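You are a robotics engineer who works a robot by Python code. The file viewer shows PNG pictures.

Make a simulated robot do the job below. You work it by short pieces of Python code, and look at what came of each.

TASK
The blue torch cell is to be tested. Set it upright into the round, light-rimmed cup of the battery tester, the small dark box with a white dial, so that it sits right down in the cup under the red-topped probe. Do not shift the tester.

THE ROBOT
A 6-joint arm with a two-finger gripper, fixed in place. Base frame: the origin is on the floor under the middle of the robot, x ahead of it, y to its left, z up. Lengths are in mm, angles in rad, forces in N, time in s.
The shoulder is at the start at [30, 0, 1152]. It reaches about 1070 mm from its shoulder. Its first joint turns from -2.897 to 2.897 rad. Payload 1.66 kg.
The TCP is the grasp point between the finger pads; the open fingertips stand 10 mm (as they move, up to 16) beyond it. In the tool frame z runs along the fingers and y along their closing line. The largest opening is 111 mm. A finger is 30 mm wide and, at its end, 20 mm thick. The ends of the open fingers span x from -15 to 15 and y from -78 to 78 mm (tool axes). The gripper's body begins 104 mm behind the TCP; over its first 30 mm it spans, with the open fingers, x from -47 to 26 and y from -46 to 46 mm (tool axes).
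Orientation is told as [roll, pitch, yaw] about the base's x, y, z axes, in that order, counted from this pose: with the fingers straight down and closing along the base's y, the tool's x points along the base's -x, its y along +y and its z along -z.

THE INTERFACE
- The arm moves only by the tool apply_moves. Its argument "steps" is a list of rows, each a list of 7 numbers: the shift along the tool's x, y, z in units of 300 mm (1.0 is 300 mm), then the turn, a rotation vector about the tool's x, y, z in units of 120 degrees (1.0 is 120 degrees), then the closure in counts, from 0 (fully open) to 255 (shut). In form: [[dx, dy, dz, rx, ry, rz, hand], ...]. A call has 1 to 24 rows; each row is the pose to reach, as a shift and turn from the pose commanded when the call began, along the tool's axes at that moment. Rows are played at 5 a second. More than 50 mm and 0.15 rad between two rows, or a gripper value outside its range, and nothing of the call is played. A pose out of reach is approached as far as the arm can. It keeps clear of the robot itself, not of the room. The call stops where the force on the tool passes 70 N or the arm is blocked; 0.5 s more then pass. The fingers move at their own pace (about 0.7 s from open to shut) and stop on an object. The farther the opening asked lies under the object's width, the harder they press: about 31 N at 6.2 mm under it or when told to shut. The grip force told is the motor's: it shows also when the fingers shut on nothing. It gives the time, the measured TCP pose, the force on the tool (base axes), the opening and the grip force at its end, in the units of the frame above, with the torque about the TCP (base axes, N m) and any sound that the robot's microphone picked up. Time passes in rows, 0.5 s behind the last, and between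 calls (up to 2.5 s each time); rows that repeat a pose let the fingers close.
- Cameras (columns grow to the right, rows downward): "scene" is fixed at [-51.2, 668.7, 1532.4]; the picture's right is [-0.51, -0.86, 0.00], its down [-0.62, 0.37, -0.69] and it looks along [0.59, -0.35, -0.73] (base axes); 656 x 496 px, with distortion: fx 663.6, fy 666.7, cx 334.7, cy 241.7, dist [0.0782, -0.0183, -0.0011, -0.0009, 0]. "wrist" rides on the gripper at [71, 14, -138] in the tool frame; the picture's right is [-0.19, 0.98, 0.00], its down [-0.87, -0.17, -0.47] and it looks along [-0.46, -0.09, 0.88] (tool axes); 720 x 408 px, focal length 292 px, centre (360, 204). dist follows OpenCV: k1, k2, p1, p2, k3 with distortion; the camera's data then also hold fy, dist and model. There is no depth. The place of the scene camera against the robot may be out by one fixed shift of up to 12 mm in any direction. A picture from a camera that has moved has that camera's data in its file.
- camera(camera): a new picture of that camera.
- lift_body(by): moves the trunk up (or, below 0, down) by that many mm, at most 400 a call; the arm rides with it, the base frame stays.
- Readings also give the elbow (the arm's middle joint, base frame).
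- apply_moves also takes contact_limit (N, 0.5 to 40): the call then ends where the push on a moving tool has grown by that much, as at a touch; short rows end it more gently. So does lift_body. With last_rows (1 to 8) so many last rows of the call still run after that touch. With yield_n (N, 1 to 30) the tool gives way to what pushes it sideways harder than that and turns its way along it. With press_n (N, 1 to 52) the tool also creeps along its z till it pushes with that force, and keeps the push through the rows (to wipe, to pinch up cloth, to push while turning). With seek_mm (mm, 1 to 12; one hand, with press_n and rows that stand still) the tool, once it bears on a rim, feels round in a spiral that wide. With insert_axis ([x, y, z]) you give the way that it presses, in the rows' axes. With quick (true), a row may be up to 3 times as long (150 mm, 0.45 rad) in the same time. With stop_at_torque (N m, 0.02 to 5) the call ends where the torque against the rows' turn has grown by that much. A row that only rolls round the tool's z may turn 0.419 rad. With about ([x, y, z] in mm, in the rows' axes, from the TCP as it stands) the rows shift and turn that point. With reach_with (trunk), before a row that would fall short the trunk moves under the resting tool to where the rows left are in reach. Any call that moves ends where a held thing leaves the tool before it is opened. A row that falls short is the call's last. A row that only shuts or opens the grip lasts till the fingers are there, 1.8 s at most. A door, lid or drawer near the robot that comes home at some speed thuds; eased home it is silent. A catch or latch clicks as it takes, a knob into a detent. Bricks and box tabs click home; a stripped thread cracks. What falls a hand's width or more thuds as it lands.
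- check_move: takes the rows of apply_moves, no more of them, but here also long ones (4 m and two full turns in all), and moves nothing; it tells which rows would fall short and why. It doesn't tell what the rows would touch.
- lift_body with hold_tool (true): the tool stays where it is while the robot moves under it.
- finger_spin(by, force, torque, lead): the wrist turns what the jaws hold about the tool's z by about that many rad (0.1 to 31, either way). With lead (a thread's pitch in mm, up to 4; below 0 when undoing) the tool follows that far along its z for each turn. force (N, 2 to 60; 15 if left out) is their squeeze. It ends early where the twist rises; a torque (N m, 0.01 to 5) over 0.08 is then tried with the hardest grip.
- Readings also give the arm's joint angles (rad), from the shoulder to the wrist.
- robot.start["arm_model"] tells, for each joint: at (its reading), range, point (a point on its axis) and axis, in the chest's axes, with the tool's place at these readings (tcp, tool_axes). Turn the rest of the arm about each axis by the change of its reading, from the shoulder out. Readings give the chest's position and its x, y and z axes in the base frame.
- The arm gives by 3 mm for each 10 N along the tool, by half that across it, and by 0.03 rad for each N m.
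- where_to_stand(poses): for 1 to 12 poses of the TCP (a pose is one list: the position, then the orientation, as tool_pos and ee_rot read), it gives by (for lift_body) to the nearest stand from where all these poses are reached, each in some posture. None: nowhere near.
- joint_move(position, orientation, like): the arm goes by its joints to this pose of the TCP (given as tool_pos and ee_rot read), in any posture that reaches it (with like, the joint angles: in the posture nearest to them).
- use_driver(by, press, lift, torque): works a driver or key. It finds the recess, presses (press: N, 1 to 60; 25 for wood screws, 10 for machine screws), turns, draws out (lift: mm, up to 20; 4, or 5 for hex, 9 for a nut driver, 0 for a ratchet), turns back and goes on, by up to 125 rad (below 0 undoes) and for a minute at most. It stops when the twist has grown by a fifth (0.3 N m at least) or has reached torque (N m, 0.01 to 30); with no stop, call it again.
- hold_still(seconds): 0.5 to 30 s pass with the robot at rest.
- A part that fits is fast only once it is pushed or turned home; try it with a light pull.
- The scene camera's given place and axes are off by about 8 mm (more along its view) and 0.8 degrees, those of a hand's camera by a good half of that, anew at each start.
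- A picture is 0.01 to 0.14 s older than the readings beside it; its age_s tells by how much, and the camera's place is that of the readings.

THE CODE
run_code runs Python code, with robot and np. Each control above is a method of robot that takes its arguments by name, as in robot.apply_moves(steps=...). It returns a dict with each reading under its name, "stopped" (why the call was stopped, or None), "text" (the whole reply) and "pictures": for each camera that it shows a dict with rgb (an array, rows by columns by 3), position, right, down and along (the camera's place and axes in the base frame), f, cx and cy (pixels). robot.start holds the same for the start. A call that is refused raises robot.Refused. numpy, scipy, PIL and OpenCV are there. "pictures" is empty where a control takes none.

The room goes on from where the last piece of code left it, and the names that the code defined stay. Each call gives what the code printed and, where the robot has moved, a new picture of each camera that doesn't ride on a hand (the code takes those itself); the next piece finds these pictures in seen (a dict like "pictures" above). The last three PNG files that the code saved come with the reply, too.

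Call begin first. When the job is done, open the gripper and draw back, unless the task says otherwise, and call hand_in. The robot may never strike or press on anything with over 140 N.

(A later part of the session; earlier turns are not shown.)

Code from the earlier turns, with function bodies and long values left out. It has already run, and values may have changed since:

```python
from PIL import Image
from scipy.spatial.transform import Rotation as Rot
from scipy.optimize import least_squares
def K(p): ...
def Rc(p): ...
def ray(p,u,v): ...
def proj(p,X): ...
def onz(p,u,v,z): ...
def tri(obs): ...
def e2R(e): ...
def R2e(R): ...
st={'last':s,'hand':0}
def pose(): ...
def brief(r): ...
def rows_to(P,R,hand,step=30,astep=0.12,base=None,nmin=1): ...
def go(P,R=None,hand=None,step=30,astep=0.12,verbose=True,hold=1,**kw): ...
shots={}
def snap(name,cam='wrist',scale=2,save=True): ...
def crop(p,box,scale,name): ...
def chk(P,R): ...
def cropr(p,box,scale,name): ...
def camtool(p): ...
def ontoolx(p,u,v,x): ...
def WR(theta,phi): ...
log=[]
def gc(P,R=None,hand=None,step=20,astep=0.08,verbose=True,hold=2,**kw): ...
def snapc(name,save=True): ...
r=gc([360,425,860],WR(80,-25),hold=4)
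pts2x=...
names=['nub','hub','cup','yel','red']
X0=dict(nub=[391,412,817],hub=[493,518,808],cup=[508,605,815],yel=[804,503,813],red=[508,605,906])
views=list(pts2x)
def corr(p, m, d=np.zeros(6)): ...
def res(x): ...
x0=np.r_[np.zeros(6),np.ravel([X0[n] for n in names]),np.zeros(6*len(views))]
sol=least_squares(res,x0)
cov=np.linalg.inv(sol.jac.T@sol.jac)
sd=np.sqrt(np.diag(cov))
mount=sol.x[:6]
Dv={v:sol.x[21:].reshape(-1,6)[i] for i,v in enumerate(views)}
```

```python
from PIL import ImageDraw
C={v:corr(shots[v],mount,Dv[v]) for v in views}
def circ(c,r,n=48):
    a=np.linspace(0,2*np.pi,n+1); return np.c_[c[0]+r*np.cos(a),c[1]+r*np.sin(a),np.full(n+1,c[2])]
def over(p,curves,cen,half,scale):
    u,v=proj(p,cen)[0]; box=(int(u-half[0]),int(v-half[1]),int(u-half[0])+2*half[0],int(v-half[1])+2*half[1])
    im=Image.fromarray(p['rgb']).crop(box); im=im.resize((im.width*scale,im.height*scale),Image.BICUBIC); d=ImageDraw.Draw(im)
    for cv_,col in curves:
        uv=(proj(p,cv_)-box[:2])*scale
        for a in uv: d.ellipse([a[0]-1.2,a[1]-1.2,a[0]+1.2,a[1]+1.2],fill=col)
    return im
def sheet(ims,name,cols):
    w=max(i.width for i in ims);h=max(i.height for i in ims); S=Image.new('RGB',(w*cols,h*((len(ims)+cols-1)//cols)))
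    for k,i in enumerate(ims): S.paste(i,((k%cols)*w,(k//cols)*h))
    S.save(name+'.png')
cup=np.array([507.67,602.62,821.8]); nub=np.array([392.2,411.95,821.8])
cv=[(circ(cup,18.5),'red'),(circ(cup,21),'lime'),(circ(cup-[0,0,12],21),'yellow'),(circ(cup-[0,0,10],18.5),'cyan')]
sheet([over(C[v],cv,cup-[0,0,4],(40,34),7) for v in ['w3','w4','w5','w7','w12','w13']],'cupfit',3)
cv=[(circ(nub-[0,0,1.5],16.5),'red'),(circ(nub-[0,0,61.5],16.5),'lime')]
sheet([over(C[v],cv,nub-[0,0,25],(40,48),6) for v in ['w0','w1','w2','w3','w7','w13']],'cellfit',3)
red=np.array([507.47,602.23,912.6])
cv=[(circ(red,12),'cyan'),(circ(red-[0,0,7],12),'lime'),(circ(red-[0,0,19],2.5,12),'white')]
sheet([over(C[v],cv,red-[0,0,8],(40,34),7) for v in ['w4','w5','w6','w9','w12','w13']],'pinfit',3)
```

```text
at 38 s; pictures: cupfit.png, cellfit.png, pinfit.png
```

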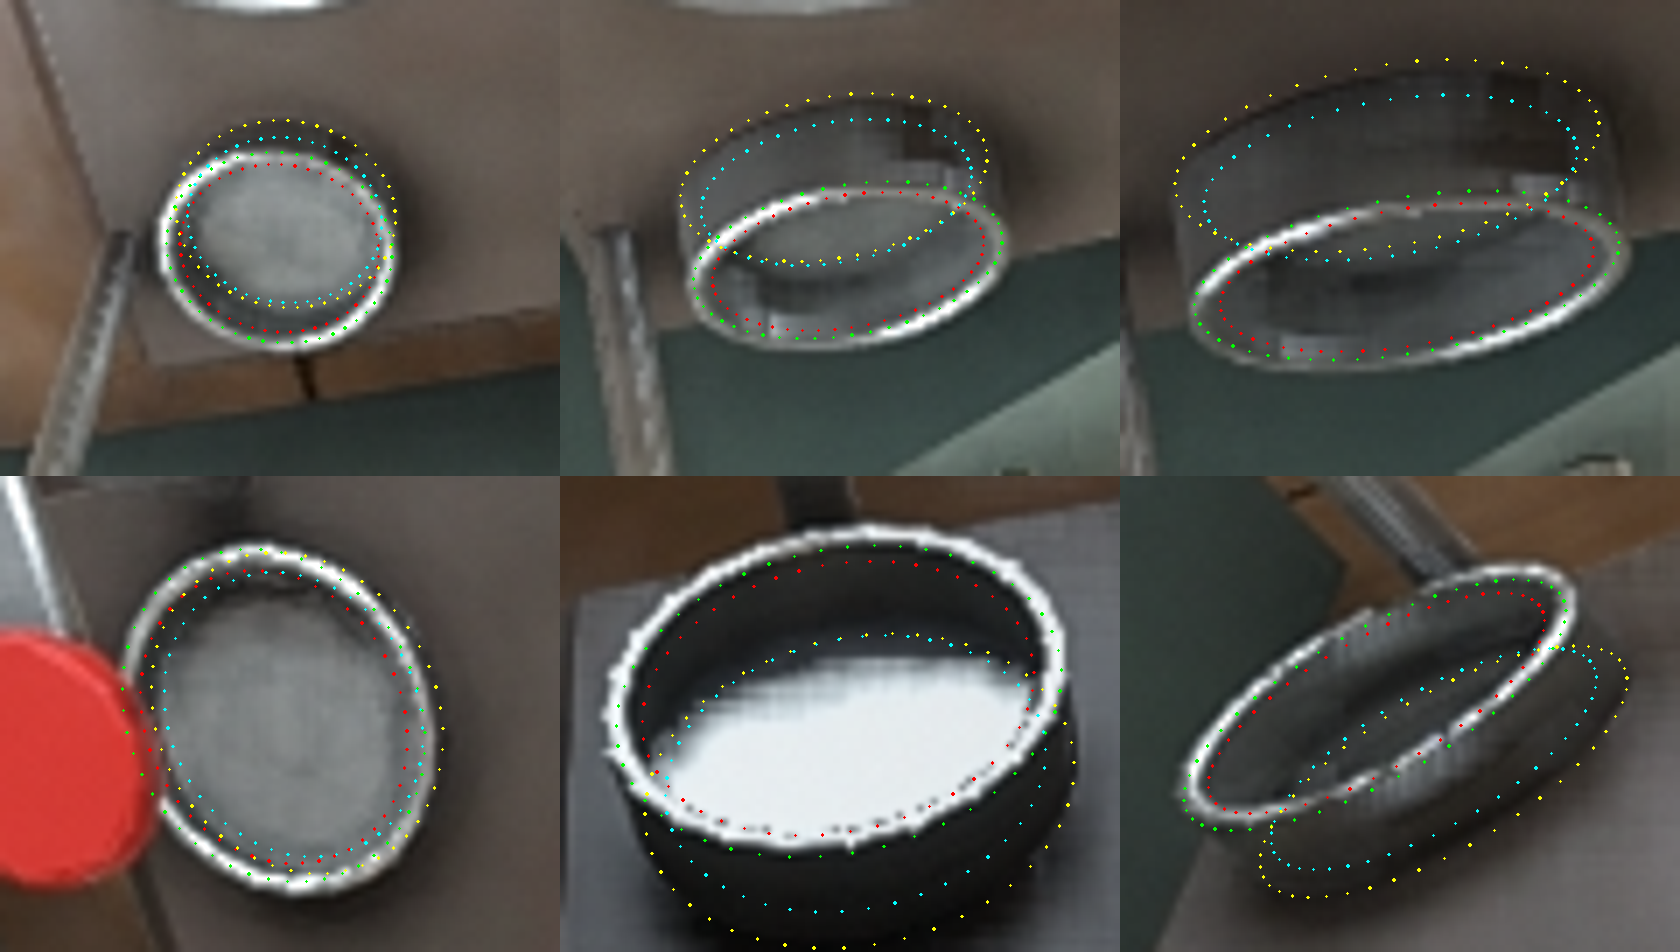

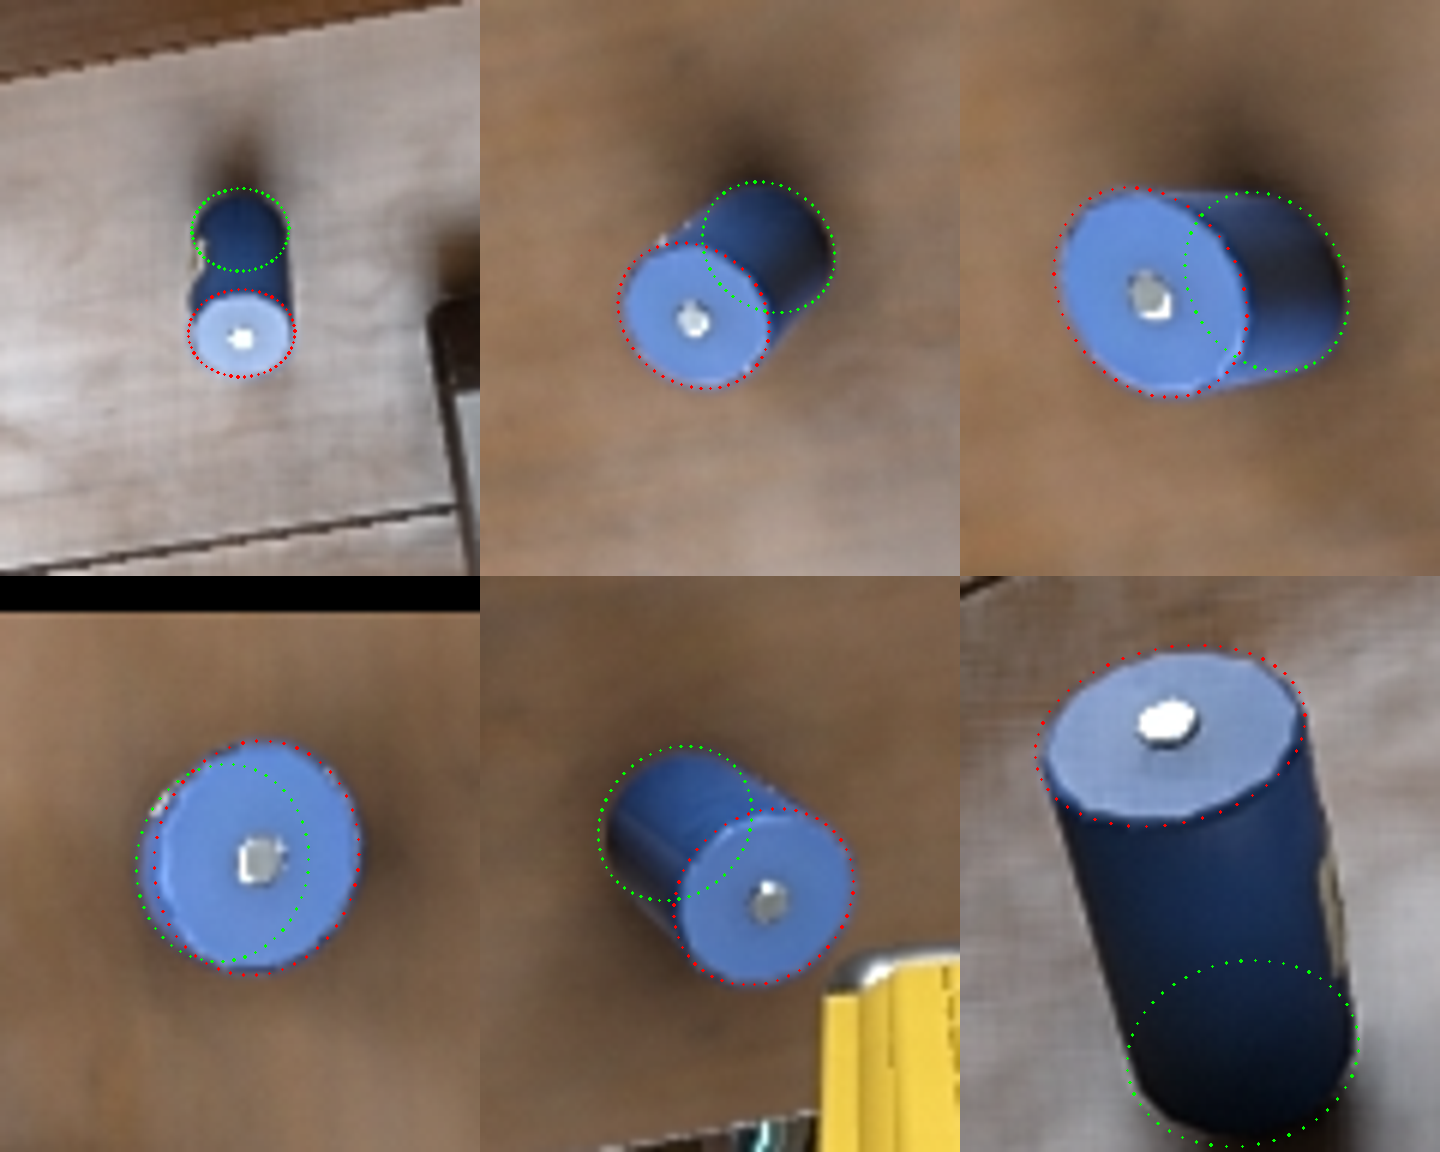

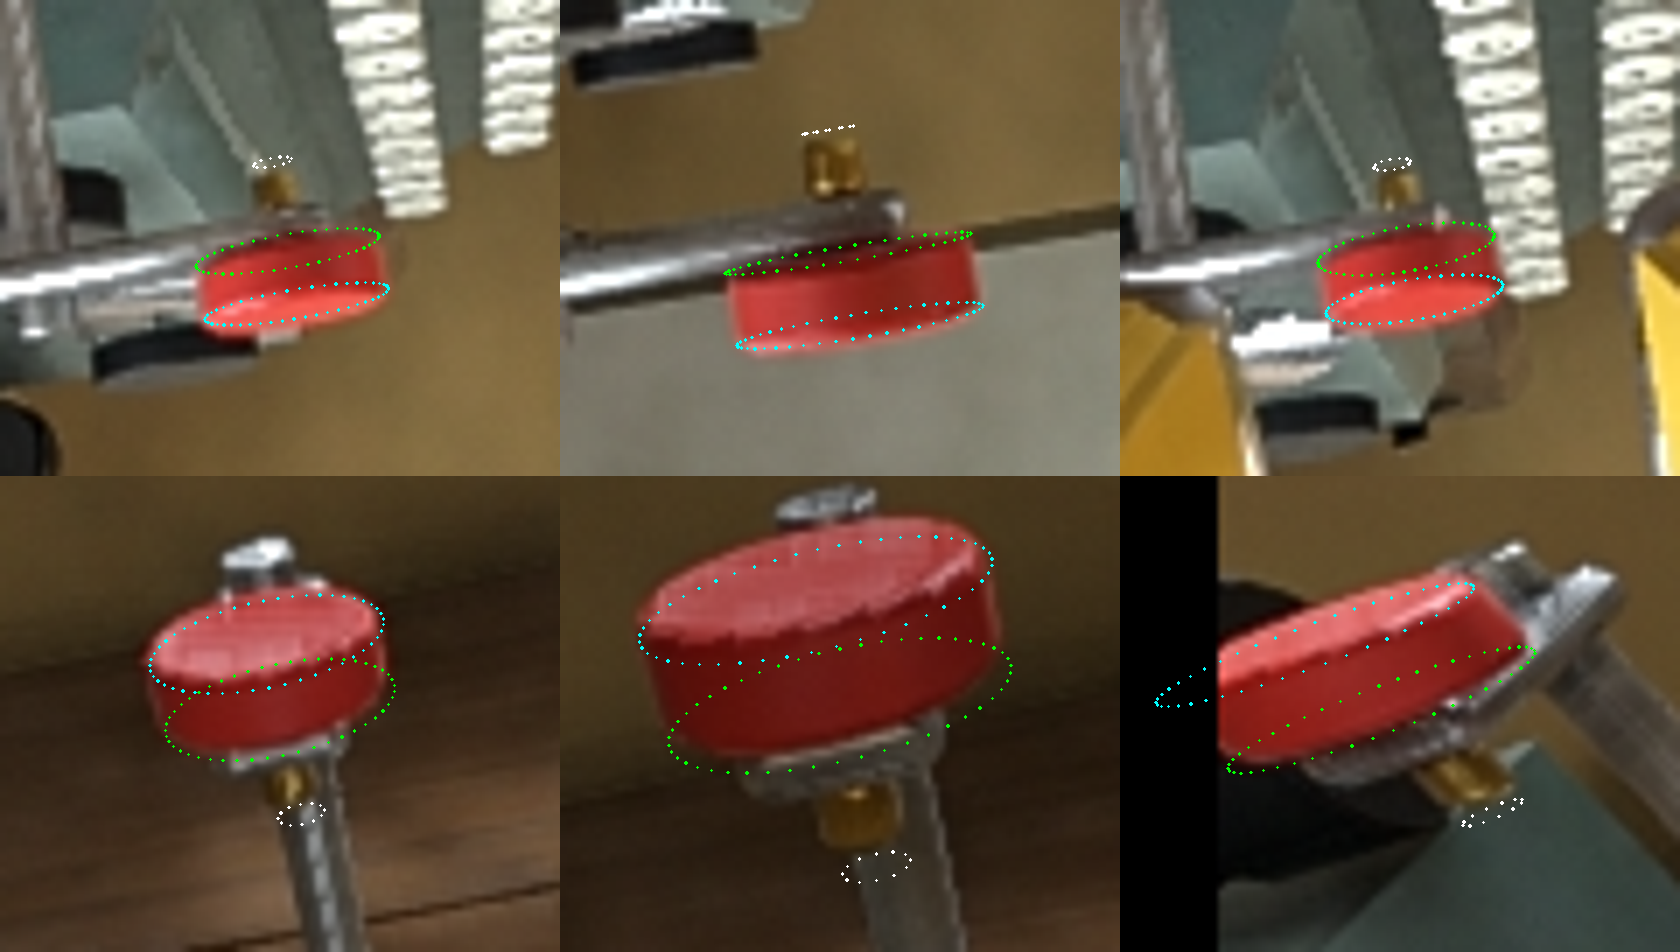

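```python
def chkc(P,R=None):
    if R is None: R=st['cmd'][1]
    rows=rows_to(P,R,st['hand'],step=20,astep=0.14,base=st['cmd'])[:24]
    r=robot.check_move(steps=[[float(x) for x in q[:6]]+[int(q[6])] for q in rows]); print(r['text']); return r['text']
t=chkc([374,422.5,803])
if 'every row' in t:
    r=gc([374,422.5,803],step=10,hold=4,contact_limit=8); print(r['joint angles']); p=snapc('w14')
    q=corr(p,mount); P,R=pose()
    X=onz(q,*proj(q,nub)[0],nub[2])
    cv=[(circ(nub-[0,0,1.5],16),'red'),(circ(nub-[0,0,61],16),'lime')]
    over(q,cv,nub-[0,0,25],(100,80),6).save('w14o.png')
```

```text
every row is in reach
t 41.5 pos [371.4, 421.7, 801.8] rot [-0.03, 1.397, 2.679] F [-0.5, -0.1, 0.7] M [-0.03, 0.04, 0.0] w 61.2 gf 1.5 stop None
   meas-cmd [-2.6 -0.8 -1.2] [ 4.4 -2.9  3.3]
[-1.349, 1.161, 0.0, 2.864, -1.393, 1.78, -1.529]
   cam in cmd frame [  69.88   15.73 -141.  ] [-0.4642, -0.0938, 0.8807] [-0.1943, 0.9809, 0.0021]
at 42 s; pictures: scene, w14.png, w14o.png
```

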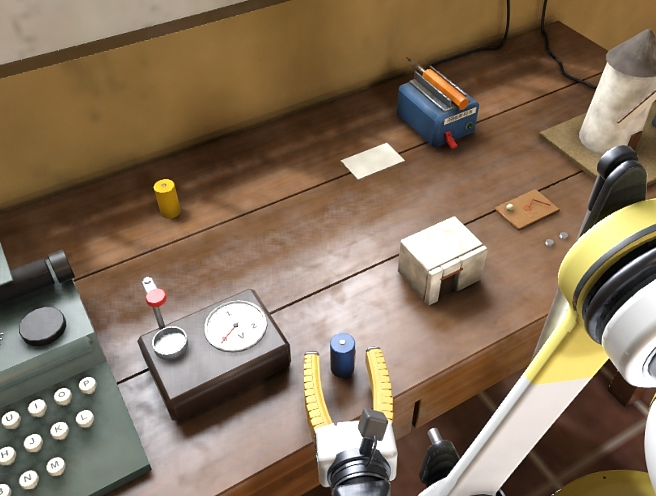

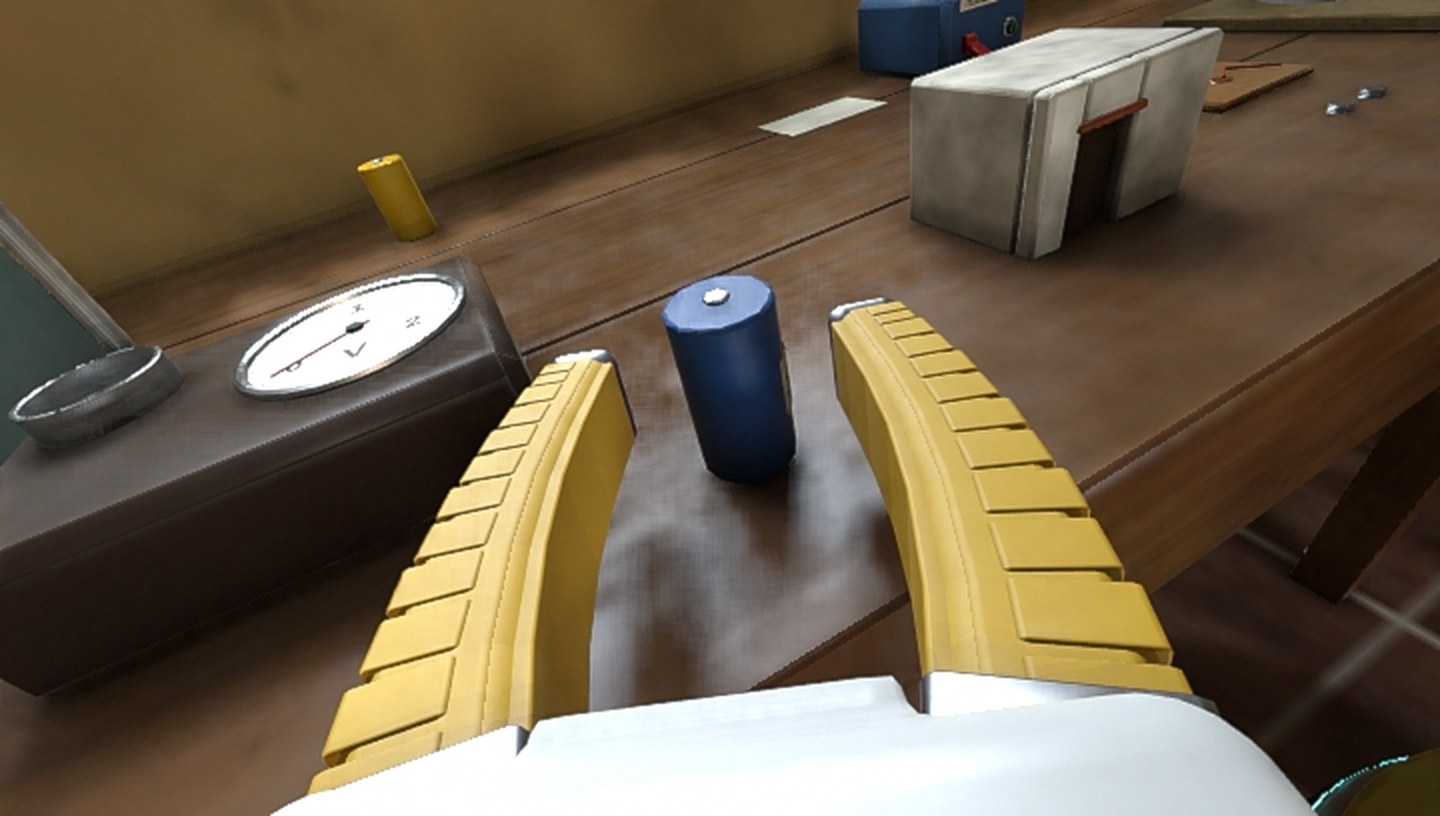

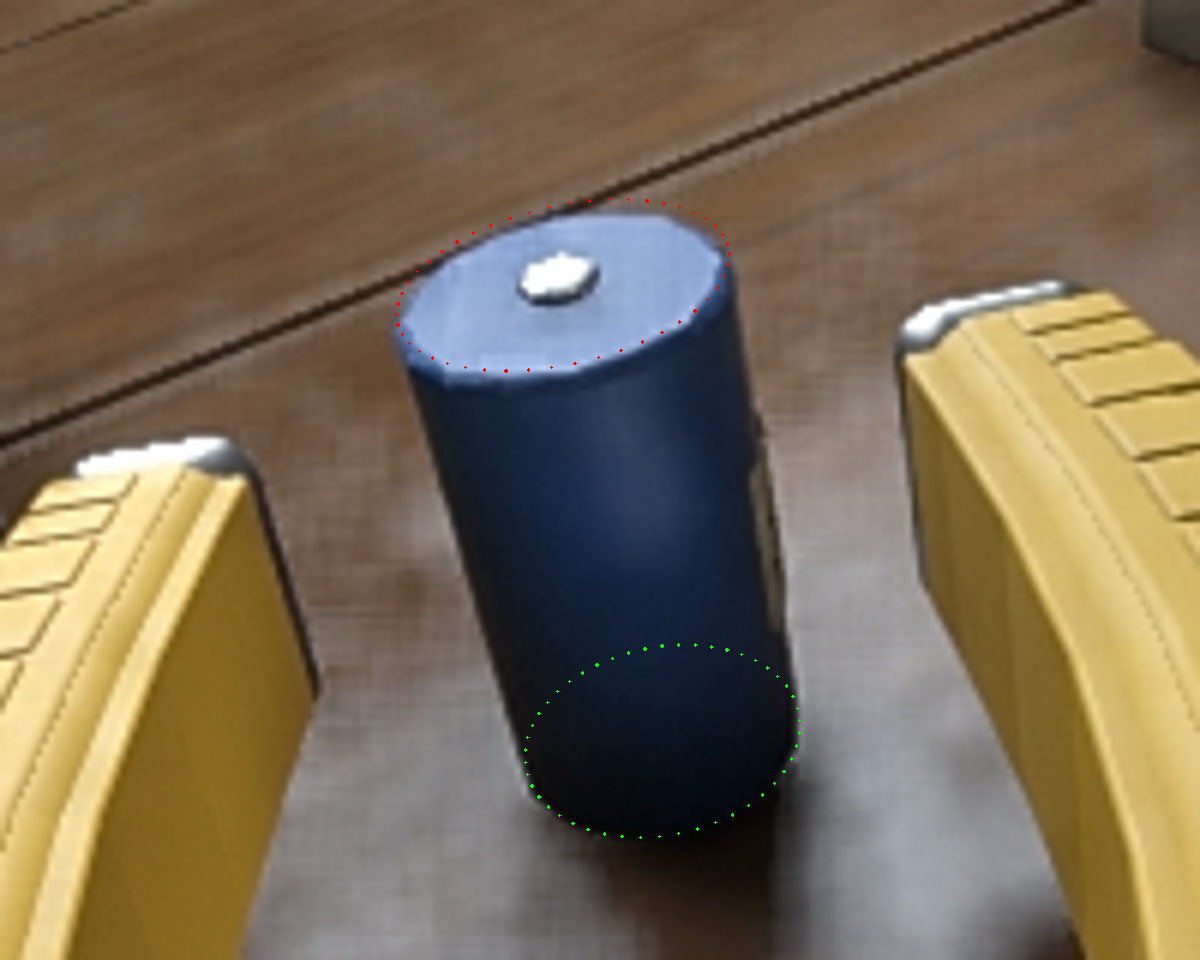

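```python
ks=[k for k in shots if k.startswith('w')]
cs=np.array([camtool(shots[k])[0] for k in ks]); Ms=np.mean([camtool(shots[k])[1] for k in ks],0)
print(cs.mean(0),cs.std(0))
TC0=dict(position=cs.mean(0),right=Ms[0],down=Ms[1],along=Ms[2],f=291.5,cx=360.,cy=204.)
TC=corr(TC0,mount)   # camera in the tool frame
print(TC['position'])
def tx(u,v,x):
    d=ray(TC,u,v); o=TC['position']; return o+d*(x-o[0])/d[0]
u0,v0=proj(q,nub-[0,0,25])[0]; b=np.array([int(u0-100),int(v0-80)])
for nm,(a,c),x in [('Lfar',(318,695),-15),('Rfar',(920,575),-15),('Lnear',(250,478),15),('Rnear',(903,355),15)]:
    print(nm,tx(*(b+np.array([a,c])/6),x))
# cell in the tool frame, through the camera
def w2t(q,X): return TC['position']+(np.atleast_2d(X)-q['position'])@Rc(q).T@Rc(TC)
print('cell axis in tool',w2t(q,[nub,nub-[0,0,20],nub-[0,0,61]]))
q13=C['w13']; print(w2t(q13,[nub,nub-[0,0,20],nub-[0,0,61]]))
```

```text
[  71.45   14.03 -139.62] [1.4  0.99 0.83]
[  71.9    10.21 -141.62]
Lfar [-15.   -32.34  14.76]
Rfar [-15.    30.97  18.35]
Lnear [ 15.   -29.14   2.32]
Rnear [15.   29.63  3.25]
cell axis in tool [[ 23.95   0.74  18.86]
 [  4.26   0.83  22.37]
 [-36.1    1.02  29.56]]
[[-31.3   -2.46  41.19]
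 [-51.    -2.36  44.67]
 [-91.37  -2.16  51.78]]
at 42 s; pictures: none, as the robot has not moved
```

```python
r=gc([396.4,411.4,803],step=6,hold=3,contact_limit=5); snapc('w15',False)
if not r['stopped']:
    gc(st['cmd'][0],hand=160,hold=3); snapc('w16',False)
    for h in (176,186,196):
        r=gc(st['cmd'][0],hand=h,hold=3)
    p=snapc('w17')
```

```text
t 43.4 pos [394.7, 410.0, 800.4] rot [-0.03, 1.397, 2.679] F [0.8, 0.0, 0.3] M [0.03, 0.02, 0.03] w 61.2 gf 1.2 stop None
   meas-cmd [-1.7 -1.4 -2.6] [ 4.4 -2.9  3.3]
   cam in cmd frame [  71.91   16.8  -139.84] [-0.4635, -0.0927, 0.8812] [-0.193, 0.9812, 0.0017]
t 44.8 pos [394.7, 410.0, 800.4] rot [-0.03, 1.397, 2.679] F [-0.3, -1.3, 0.7] M [0.01, 0.02, -0.01] w 41.9 gf 1.9 stop None
   meas-cmd [-1.7 -1.4 -2.6] [ 4.4 -2.9  3.3]
   cam in cmd frame [  71.91   16.8  -139.84] [-0.4635, -0.0926, 0.8812] [-0.193, 0.9812, 0.0016]
t 46.1 pos [394.7, 410.0, 800.4] rot [-0.03, 1.397, 2.679] F [-0.6, -0.2, 0.5] M [0.01, 0.03, 0.0] w 34.9 gf 1.4 stop None
   meas-cmd [-1.7 -1.4 -2.6] [ 4.4 -2.9  3.3]
t 47.5 pos [394.7, 410.0, 800.4] rot [-0.03, 1.397, 2.679] F [-0.3, 0.8, 0.4] M [0.01, -0.02, 0.02] w 31.3 gf 2.4 stop None
   meas-cmd [-1.7 -1.4 -2.6] [ 4.4 -2.9  3.3]
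t 49.1 pos [394.7, 409.9, 800.4] rot [-0.03, 1.397, 2.679] F [1.2, 0.3, -0.4] M [0.02, -0.02, -0.05] w 27.1 gf 6.2 stop None
   meas-cmd [-1.7 -1.5 -2.6] [ 4.4 -2.9  3.3]
   cam in cmd frame [  71.92   16.76 -139.76] [-0.4636, -0.0926, 0.8812] [-0.193, 0.9812, 0.0016]
at 49 s; pictures: scene, w17.png
```

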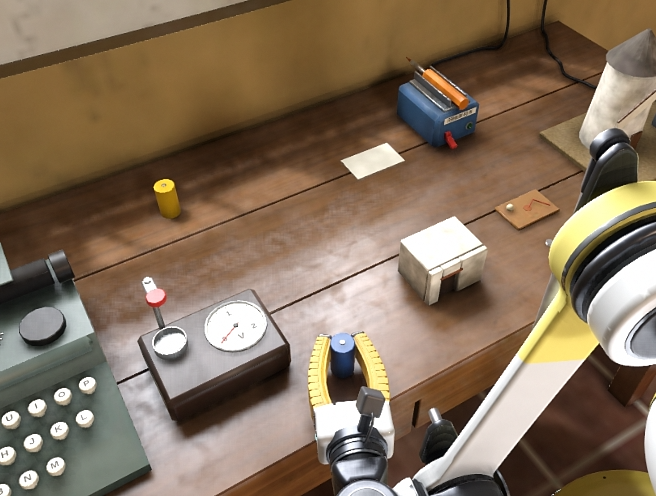

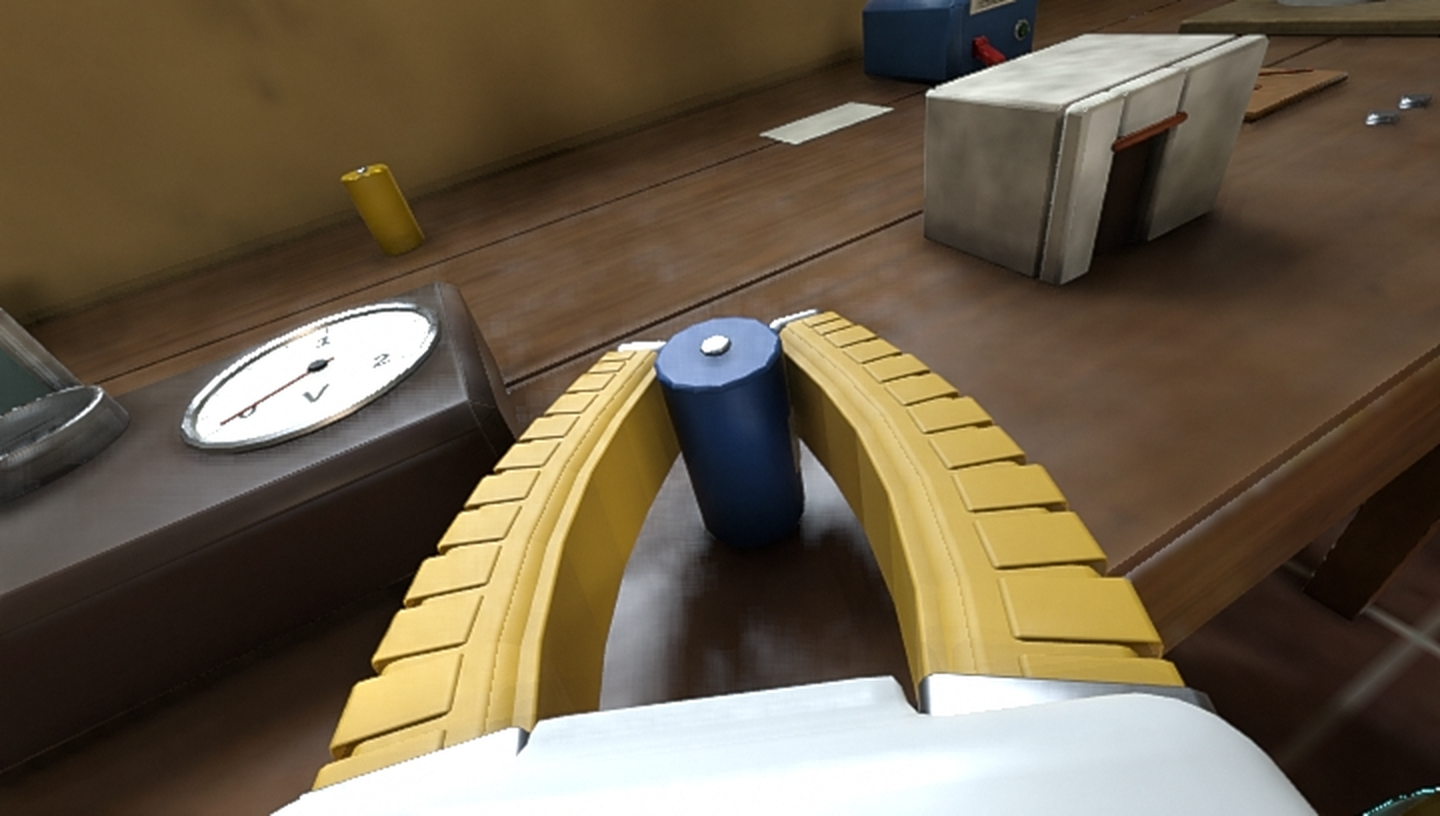

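```python
r=gc(st['cmd'][0],hand=206,hold=4)
p=snapc('w18',False)
def cr(p,box=(300,140,430,290),sc=5):
    im=Image.fromarray(p['rgb']).crop(box); return im.resize((im.width*sc,im.height*sc),Image.BICUBIC)
sheet([cr(shots[k]) for k in ['w15','w17','w18']],'cmp',3)
```

```text
t 50.8 pos [394.7, 410.0, 800.4] rot [-0.026, 1.393, 2.68] F [-0.1, -0.1, 0.2] M [-0.03, -0.05, -0.03] w 22.6 gf 2.6 stop None
   meas-cmd [-1.7 -1.4 -2.6] [5.5 1.  0.3]
   cam in cmd frame [  71.92   16.67 -139.8 ] [-0.4634, -0.0923, 0.8813] [-0.1926, 0.9813, 0.0015]
at 51 s; pictures: scene, cmp.png
```

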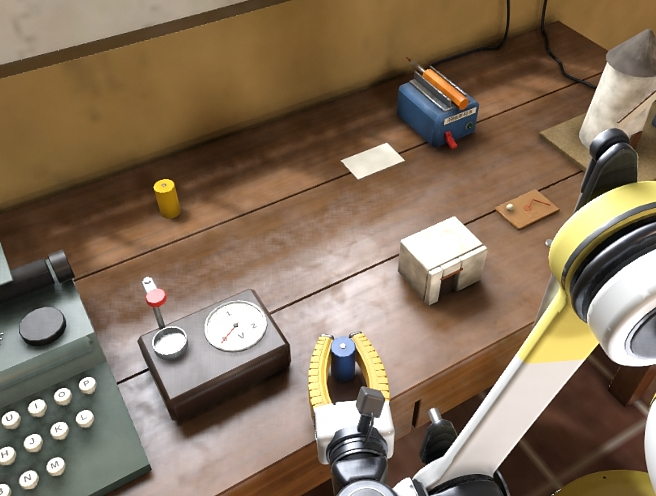

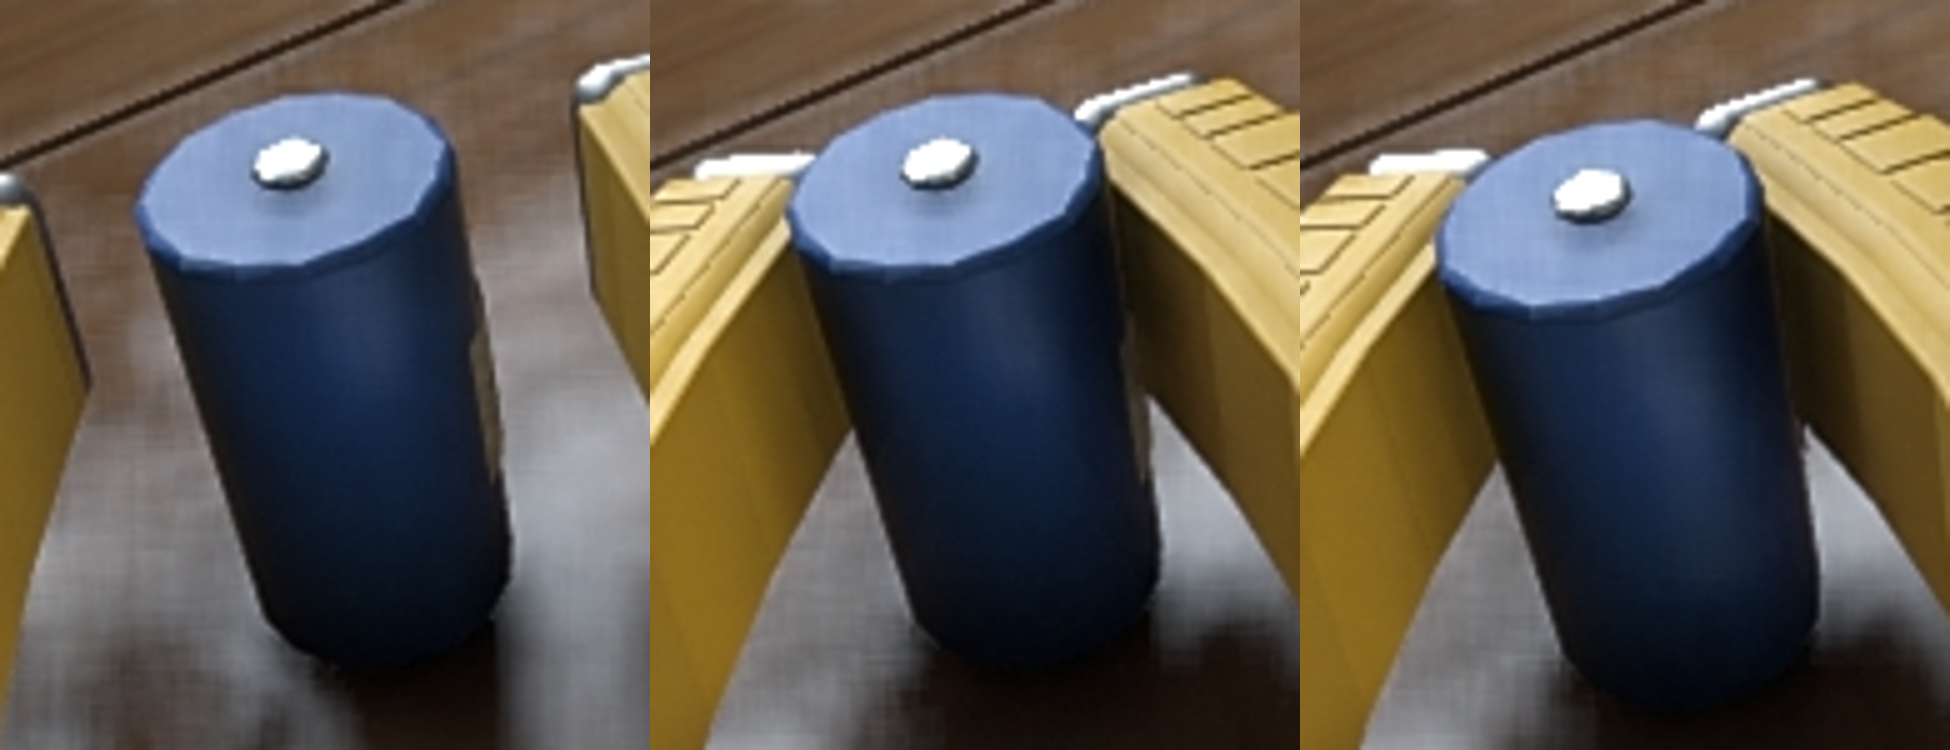

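```python
r=gc(st['cmd'][0],hand=125,hold=4)
r=gc([374,422.5,825],step=8,hold=3,contact_limit=5); p=snapc('w19')
sheet([cr(shots['w6'],(300,140,430,240),7),cr(shots['w16'],(300,140,430,240),7)],'tips',2)
```

```text
t 52.1 pos [394.7, 410.0, 800.4] rot [-0.026, 1.393, 2.68] F [-0.1, 0.1, 0.1] M [-0.02, 0.03, -0.04] w 57.0 gf 1.5 stop None
   meas-cmd [-1.7 -1.4 -2.6] [5.5 1.  0.3]
t 54.2 pos [373.4, 421.0, 823.2] rot [-0.026, 1.393, 2.68] F [-0.4, 0.0, 0.7] M [-0.01, 0.02, 0.02] w 57.0 gf 1.2 stop None
   meas-cmd [-0.6 -1.5 -1.8] [5.5 1.  0.3]
   cam in cmd frame [  69.76   15.45 -138.2 ] [-0.4625, -0.0943, 0.8816] [-0.1948, 0.9808, 0.0027]
at 54 s; pictures: scene, w19.png, tips.png
```

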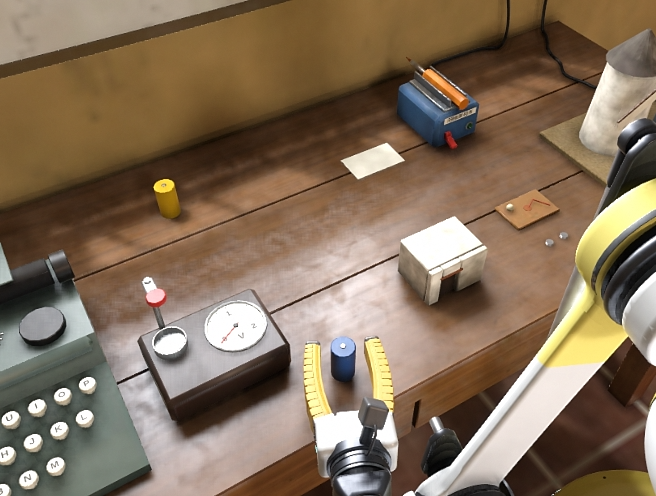

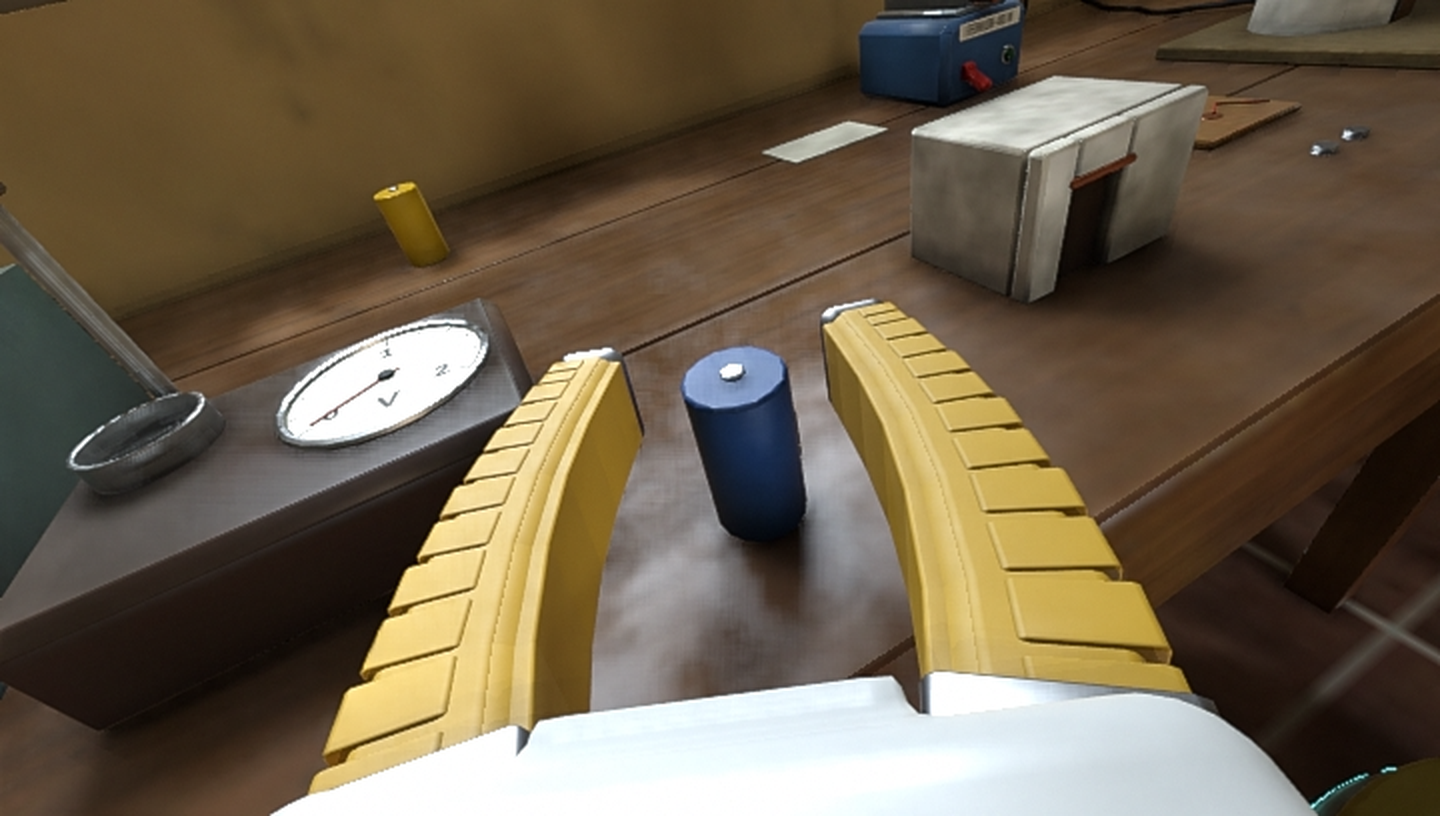

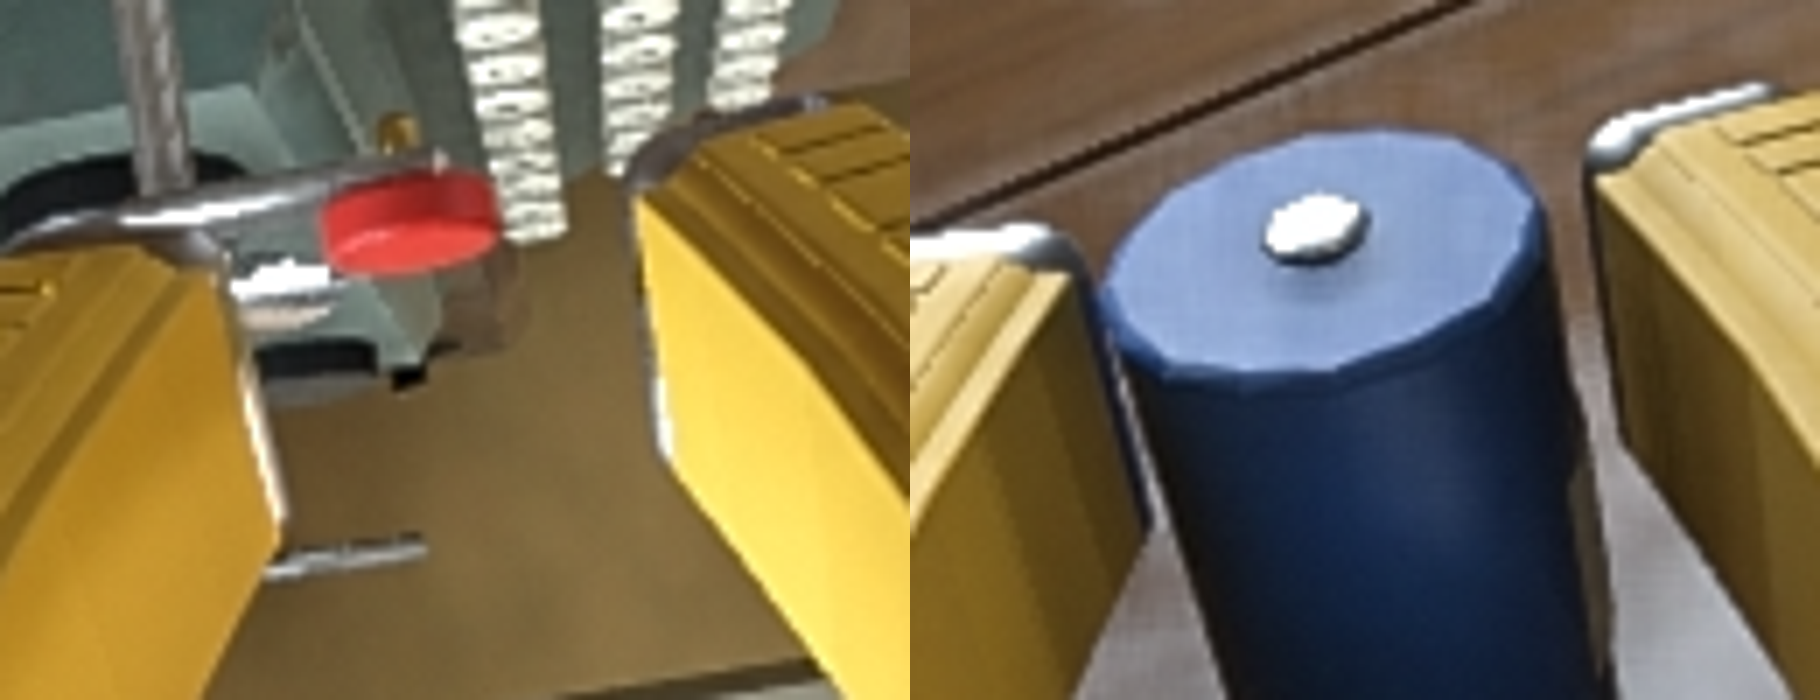

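```python
def px(a,b): return (300+a/7,140+b/7)
for nm,n_,f_ in [('L',px(215,275),px(278,545)),('R',px(636,198),px(672,462))]:
    for w in (11,12,13,14,15):
        print(nm,w,tx(*n_,w),tx(*f_,-w))
q19=corr(shots['w19'],mount)
print('nub',onz(q19,731.5/2,371.5/2,821.5))
q15=corr(shots['w15'],mount);q18=corr(shots['w18'],mount);q14=corr(shots['w14'],mount)
print('w14',onz(q14,715.5/2,296.5/2,821.5))
print('w15',onz(q15,300+289/5,140+162/5,821.5),'w18',onz(q18,300+(1590-1300)/5,140+195/5,821.5))
```

```text
L 11 [ 11.   -17.44   9.45] [-11.   -16.9    3.19]
L 12 [ 12.   -16.98   6.97] [-12.   -17.22   4.94]
L 13 [ 13.   -16.53   4.49] [-13.   -17.55   6.68]
L 14 [ 14.   -16.08   2.  ] [-14.   -17.88   8.43]
L 15 [ 15.   -15.62  -0.48] [-15.   -18.2   10.18]
R 11 [11.   16.68  9.56] [-11.    16.19   5.83]
R 12 [12.   16.58  7.08] [-12.    16.26   7.61]
R 13 [13.   16.47  4.59] [-13.    16.33   9.39]
R 14 [14.   16.36  2.11] [-14.    16.4   11.16]
R 15 [15.   16.26 -0.37] [-15.    16.47  12.94]
nub [387.62 414.45 821.5 ]
w14 [390.7  412.95 821.5 ]
w15 [394.39 410.4  821.5 ] w18 [389.06 413.08 821.5 ]
at 54 s; pictures: none, as the robot has not moved
```

```python
Rg=WR(50,-15); zt=Rg[:,2]
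cell=np.array([387.2,414.5,761.])
Tg=cell+[0,0,44]-10*zt+[1.7,1.3,1.2]
print(Tg)
gc(Tg-40*zt+[0,0,10],Rg,step=10,hold=0,verbose=False)
r=gc(Tg-25*zt,Rg,step=8,hold=4,contact_limit=6); print(r['joint angles']); p=snapc('w20')
q=corr(p,mount)
cv=[(circ(cell+[0,0,59],16),'red'),(circ(cell,16),'lime')]
over(q,cv,cell+[0,0,35],(100,70),6).save('w20o.png')
```

```text
[381.5  417.78 812.63]
t 57.8 pos [361.8, 421.4, 826.4] rot [-0.001, 0.876, 2.876] F [-0.4, 1.2, -0.1] M [-0.01, 0.04, -0.04] w 57.0 gf 1.8 stop None
   meas-cmd [-1.2  -1.34 -2.3 ] [-0.3 -3.4 -3. ]
[-1.271, 0.745, 0.0, 2.728, -0.876, 1.541, -1.593]
   cam in cmd frame [  68.61   15.96 -139.16] [-0.4614, -0.0898, 0.8826] [-0.1902, 0.9817, 0.0004]
at 58 s; pictures: scene, w20.png, w20o.png
```

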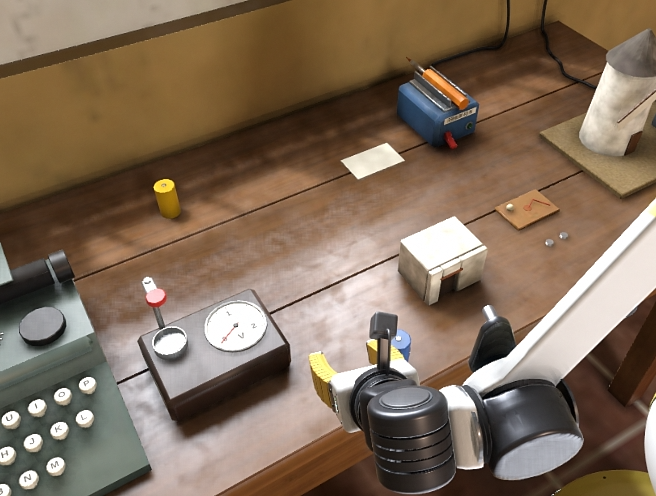

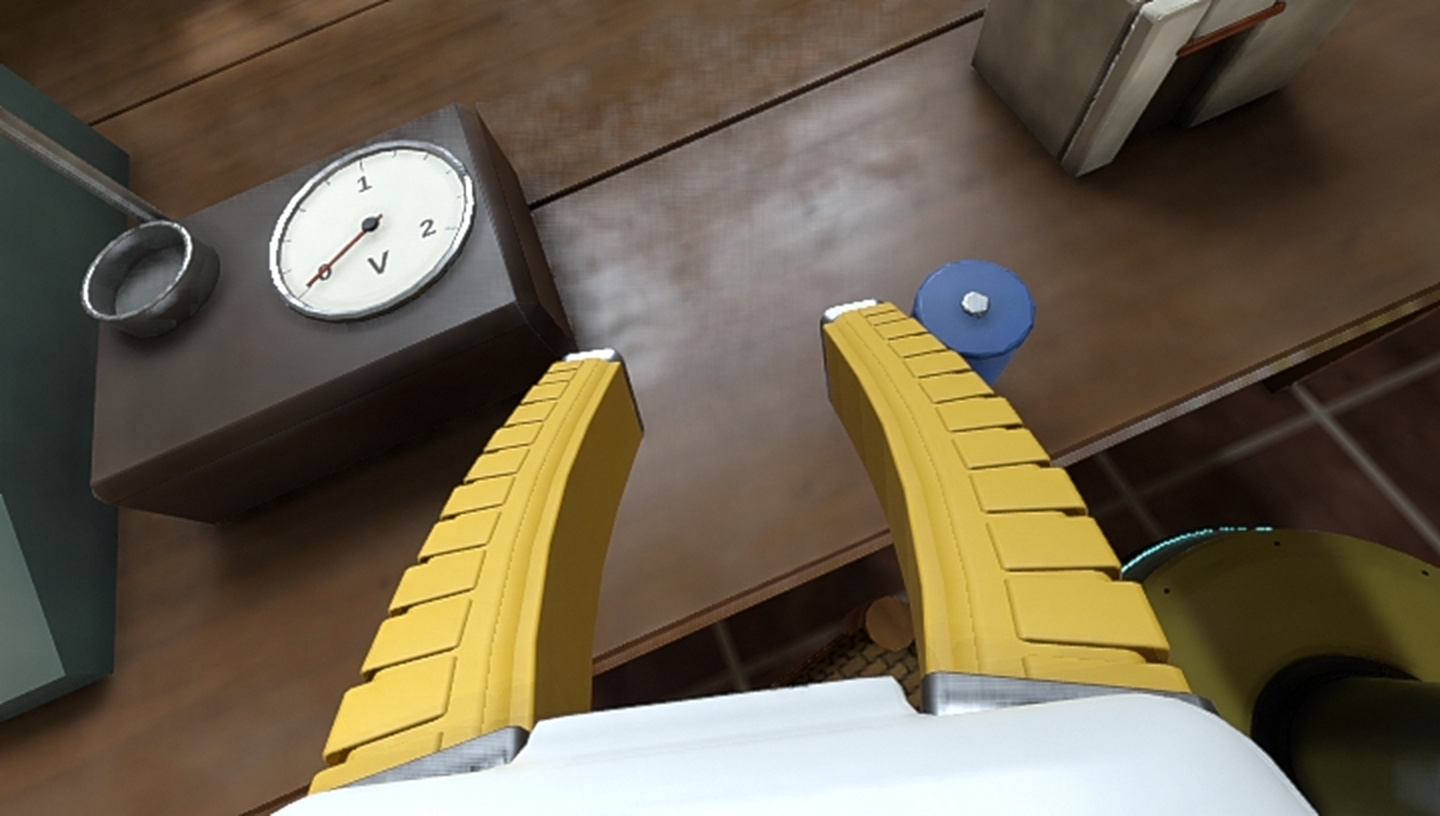

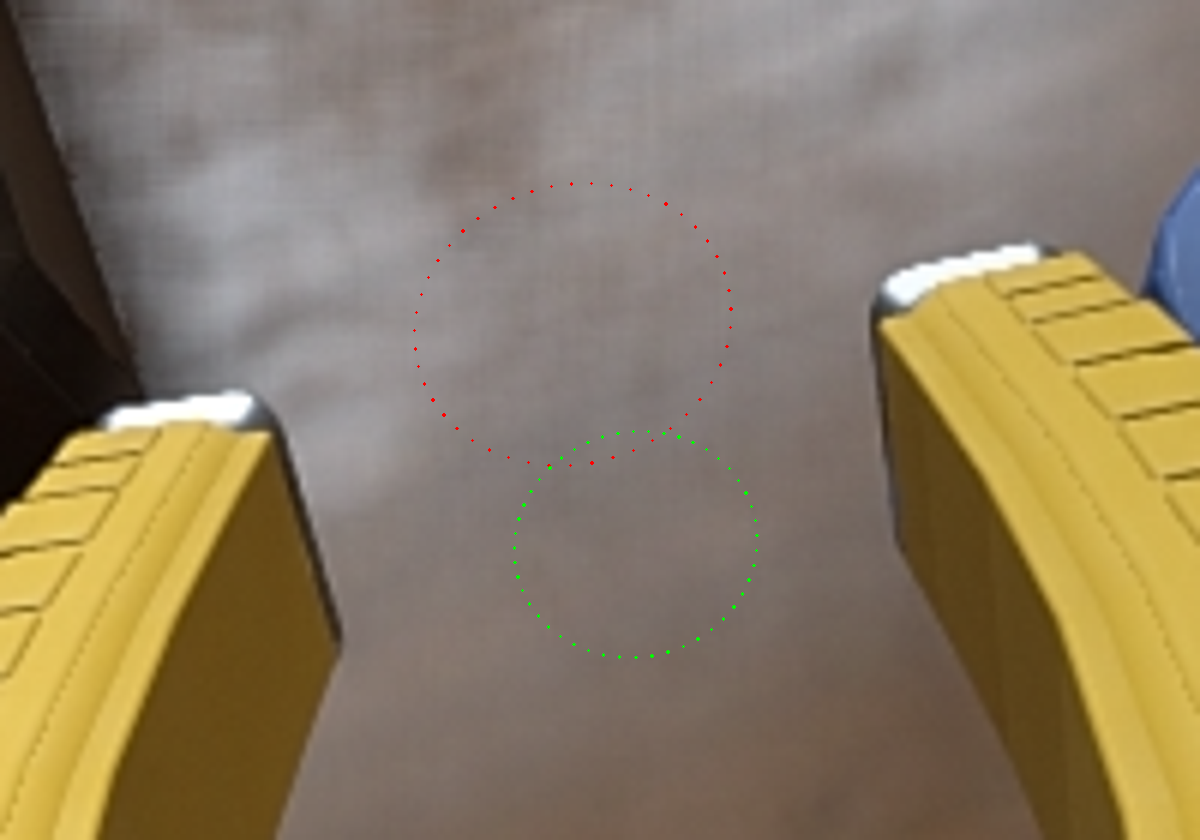

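```python
print(st['last']['text'])
print('nub',onz(q,975/2,302/2,821.5))
print('hub',onz(q,371/2,224/2,813.8),'cup',onz(q,137/2,271/2,822.5))
r=robot.hold_still(seconds=2); print(r['text'])
p=snapc('w21',False); q=corr(p,mount)
n2=onz(q,975/2,302/2,821.5); c2=np.r_[n2[:2],761.]
cv=[(circ(c2+[0,0,59],16),'red'),(circ(c2,16),'lime')]
over(q,cv,c2+[0,0,35],(100,70),6).save('w21o.png')
```

```text
time_s: 57.8
tool_pos: [361.8, 421.4, 826.4]
ee_rot: [-0.001, 0.876, 2.876]
ft_force: [-0.4, 1.2, -0.1]
mean force: [0.34, 0.22, 0.2]
moment: [-0.01, 0.04, -0.04]
width: 57.0
grasp_force: 1.8
joint angles: [-1.271, 0.745, 0.0, 2.728, -0.876, 1.541, -1.593]
elbow: [102.8, 240.2, 1304.8]
joints allow a turn about the tool's z of: [4.538, -1.396]
trunk travel left (down, up): [-25.0, 565.0]
chest position: [-0.3, -0.0, 1026.6]
chest axes: [[1.0, 0.0, 0.0], [0.0, 1.0, 0.0], [0.0, 0.0, 1.0]]
nub [360.13 347.01 821.5 ]
hub [490.95 516.37 813.8 ] cup [505.54 601.06 822.5 ]
time_s: 59.8
tool_pos: [361.8, 421.4, 826.4]
ee_rot: [-0.001, 0.876, 2.876]
ft_force: [-0.4, -0.9, 0.1]
mean force: [-0.16, -0.14, -0.14]
moment: [0.01, -0.02, -0.03]
width: 57.0
grasp_force: 1.4
joint angles: [-1.271, 0.745, 0.0, 2.728, -0.876, 1.541, -1.593]
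elbow: [102.8, 240.2, 1304.8]
trunk travel left (down, up): [-25.0, 565.0]
chest position: [-0.3, -0.0, 1026.6]
chest axes: [[1.0, 0.0, 0.0], [0.0, 1.0, 0.0], [0.0, 0.0, 1.0]]
   cam in cmd frame [  68.61   15.96 -139.16] [-0.4613, -0.0897, 0.8827] [-0.1902, 0.9817, 0.0004]
at 60 s; pictures: scene, w21o.png
```

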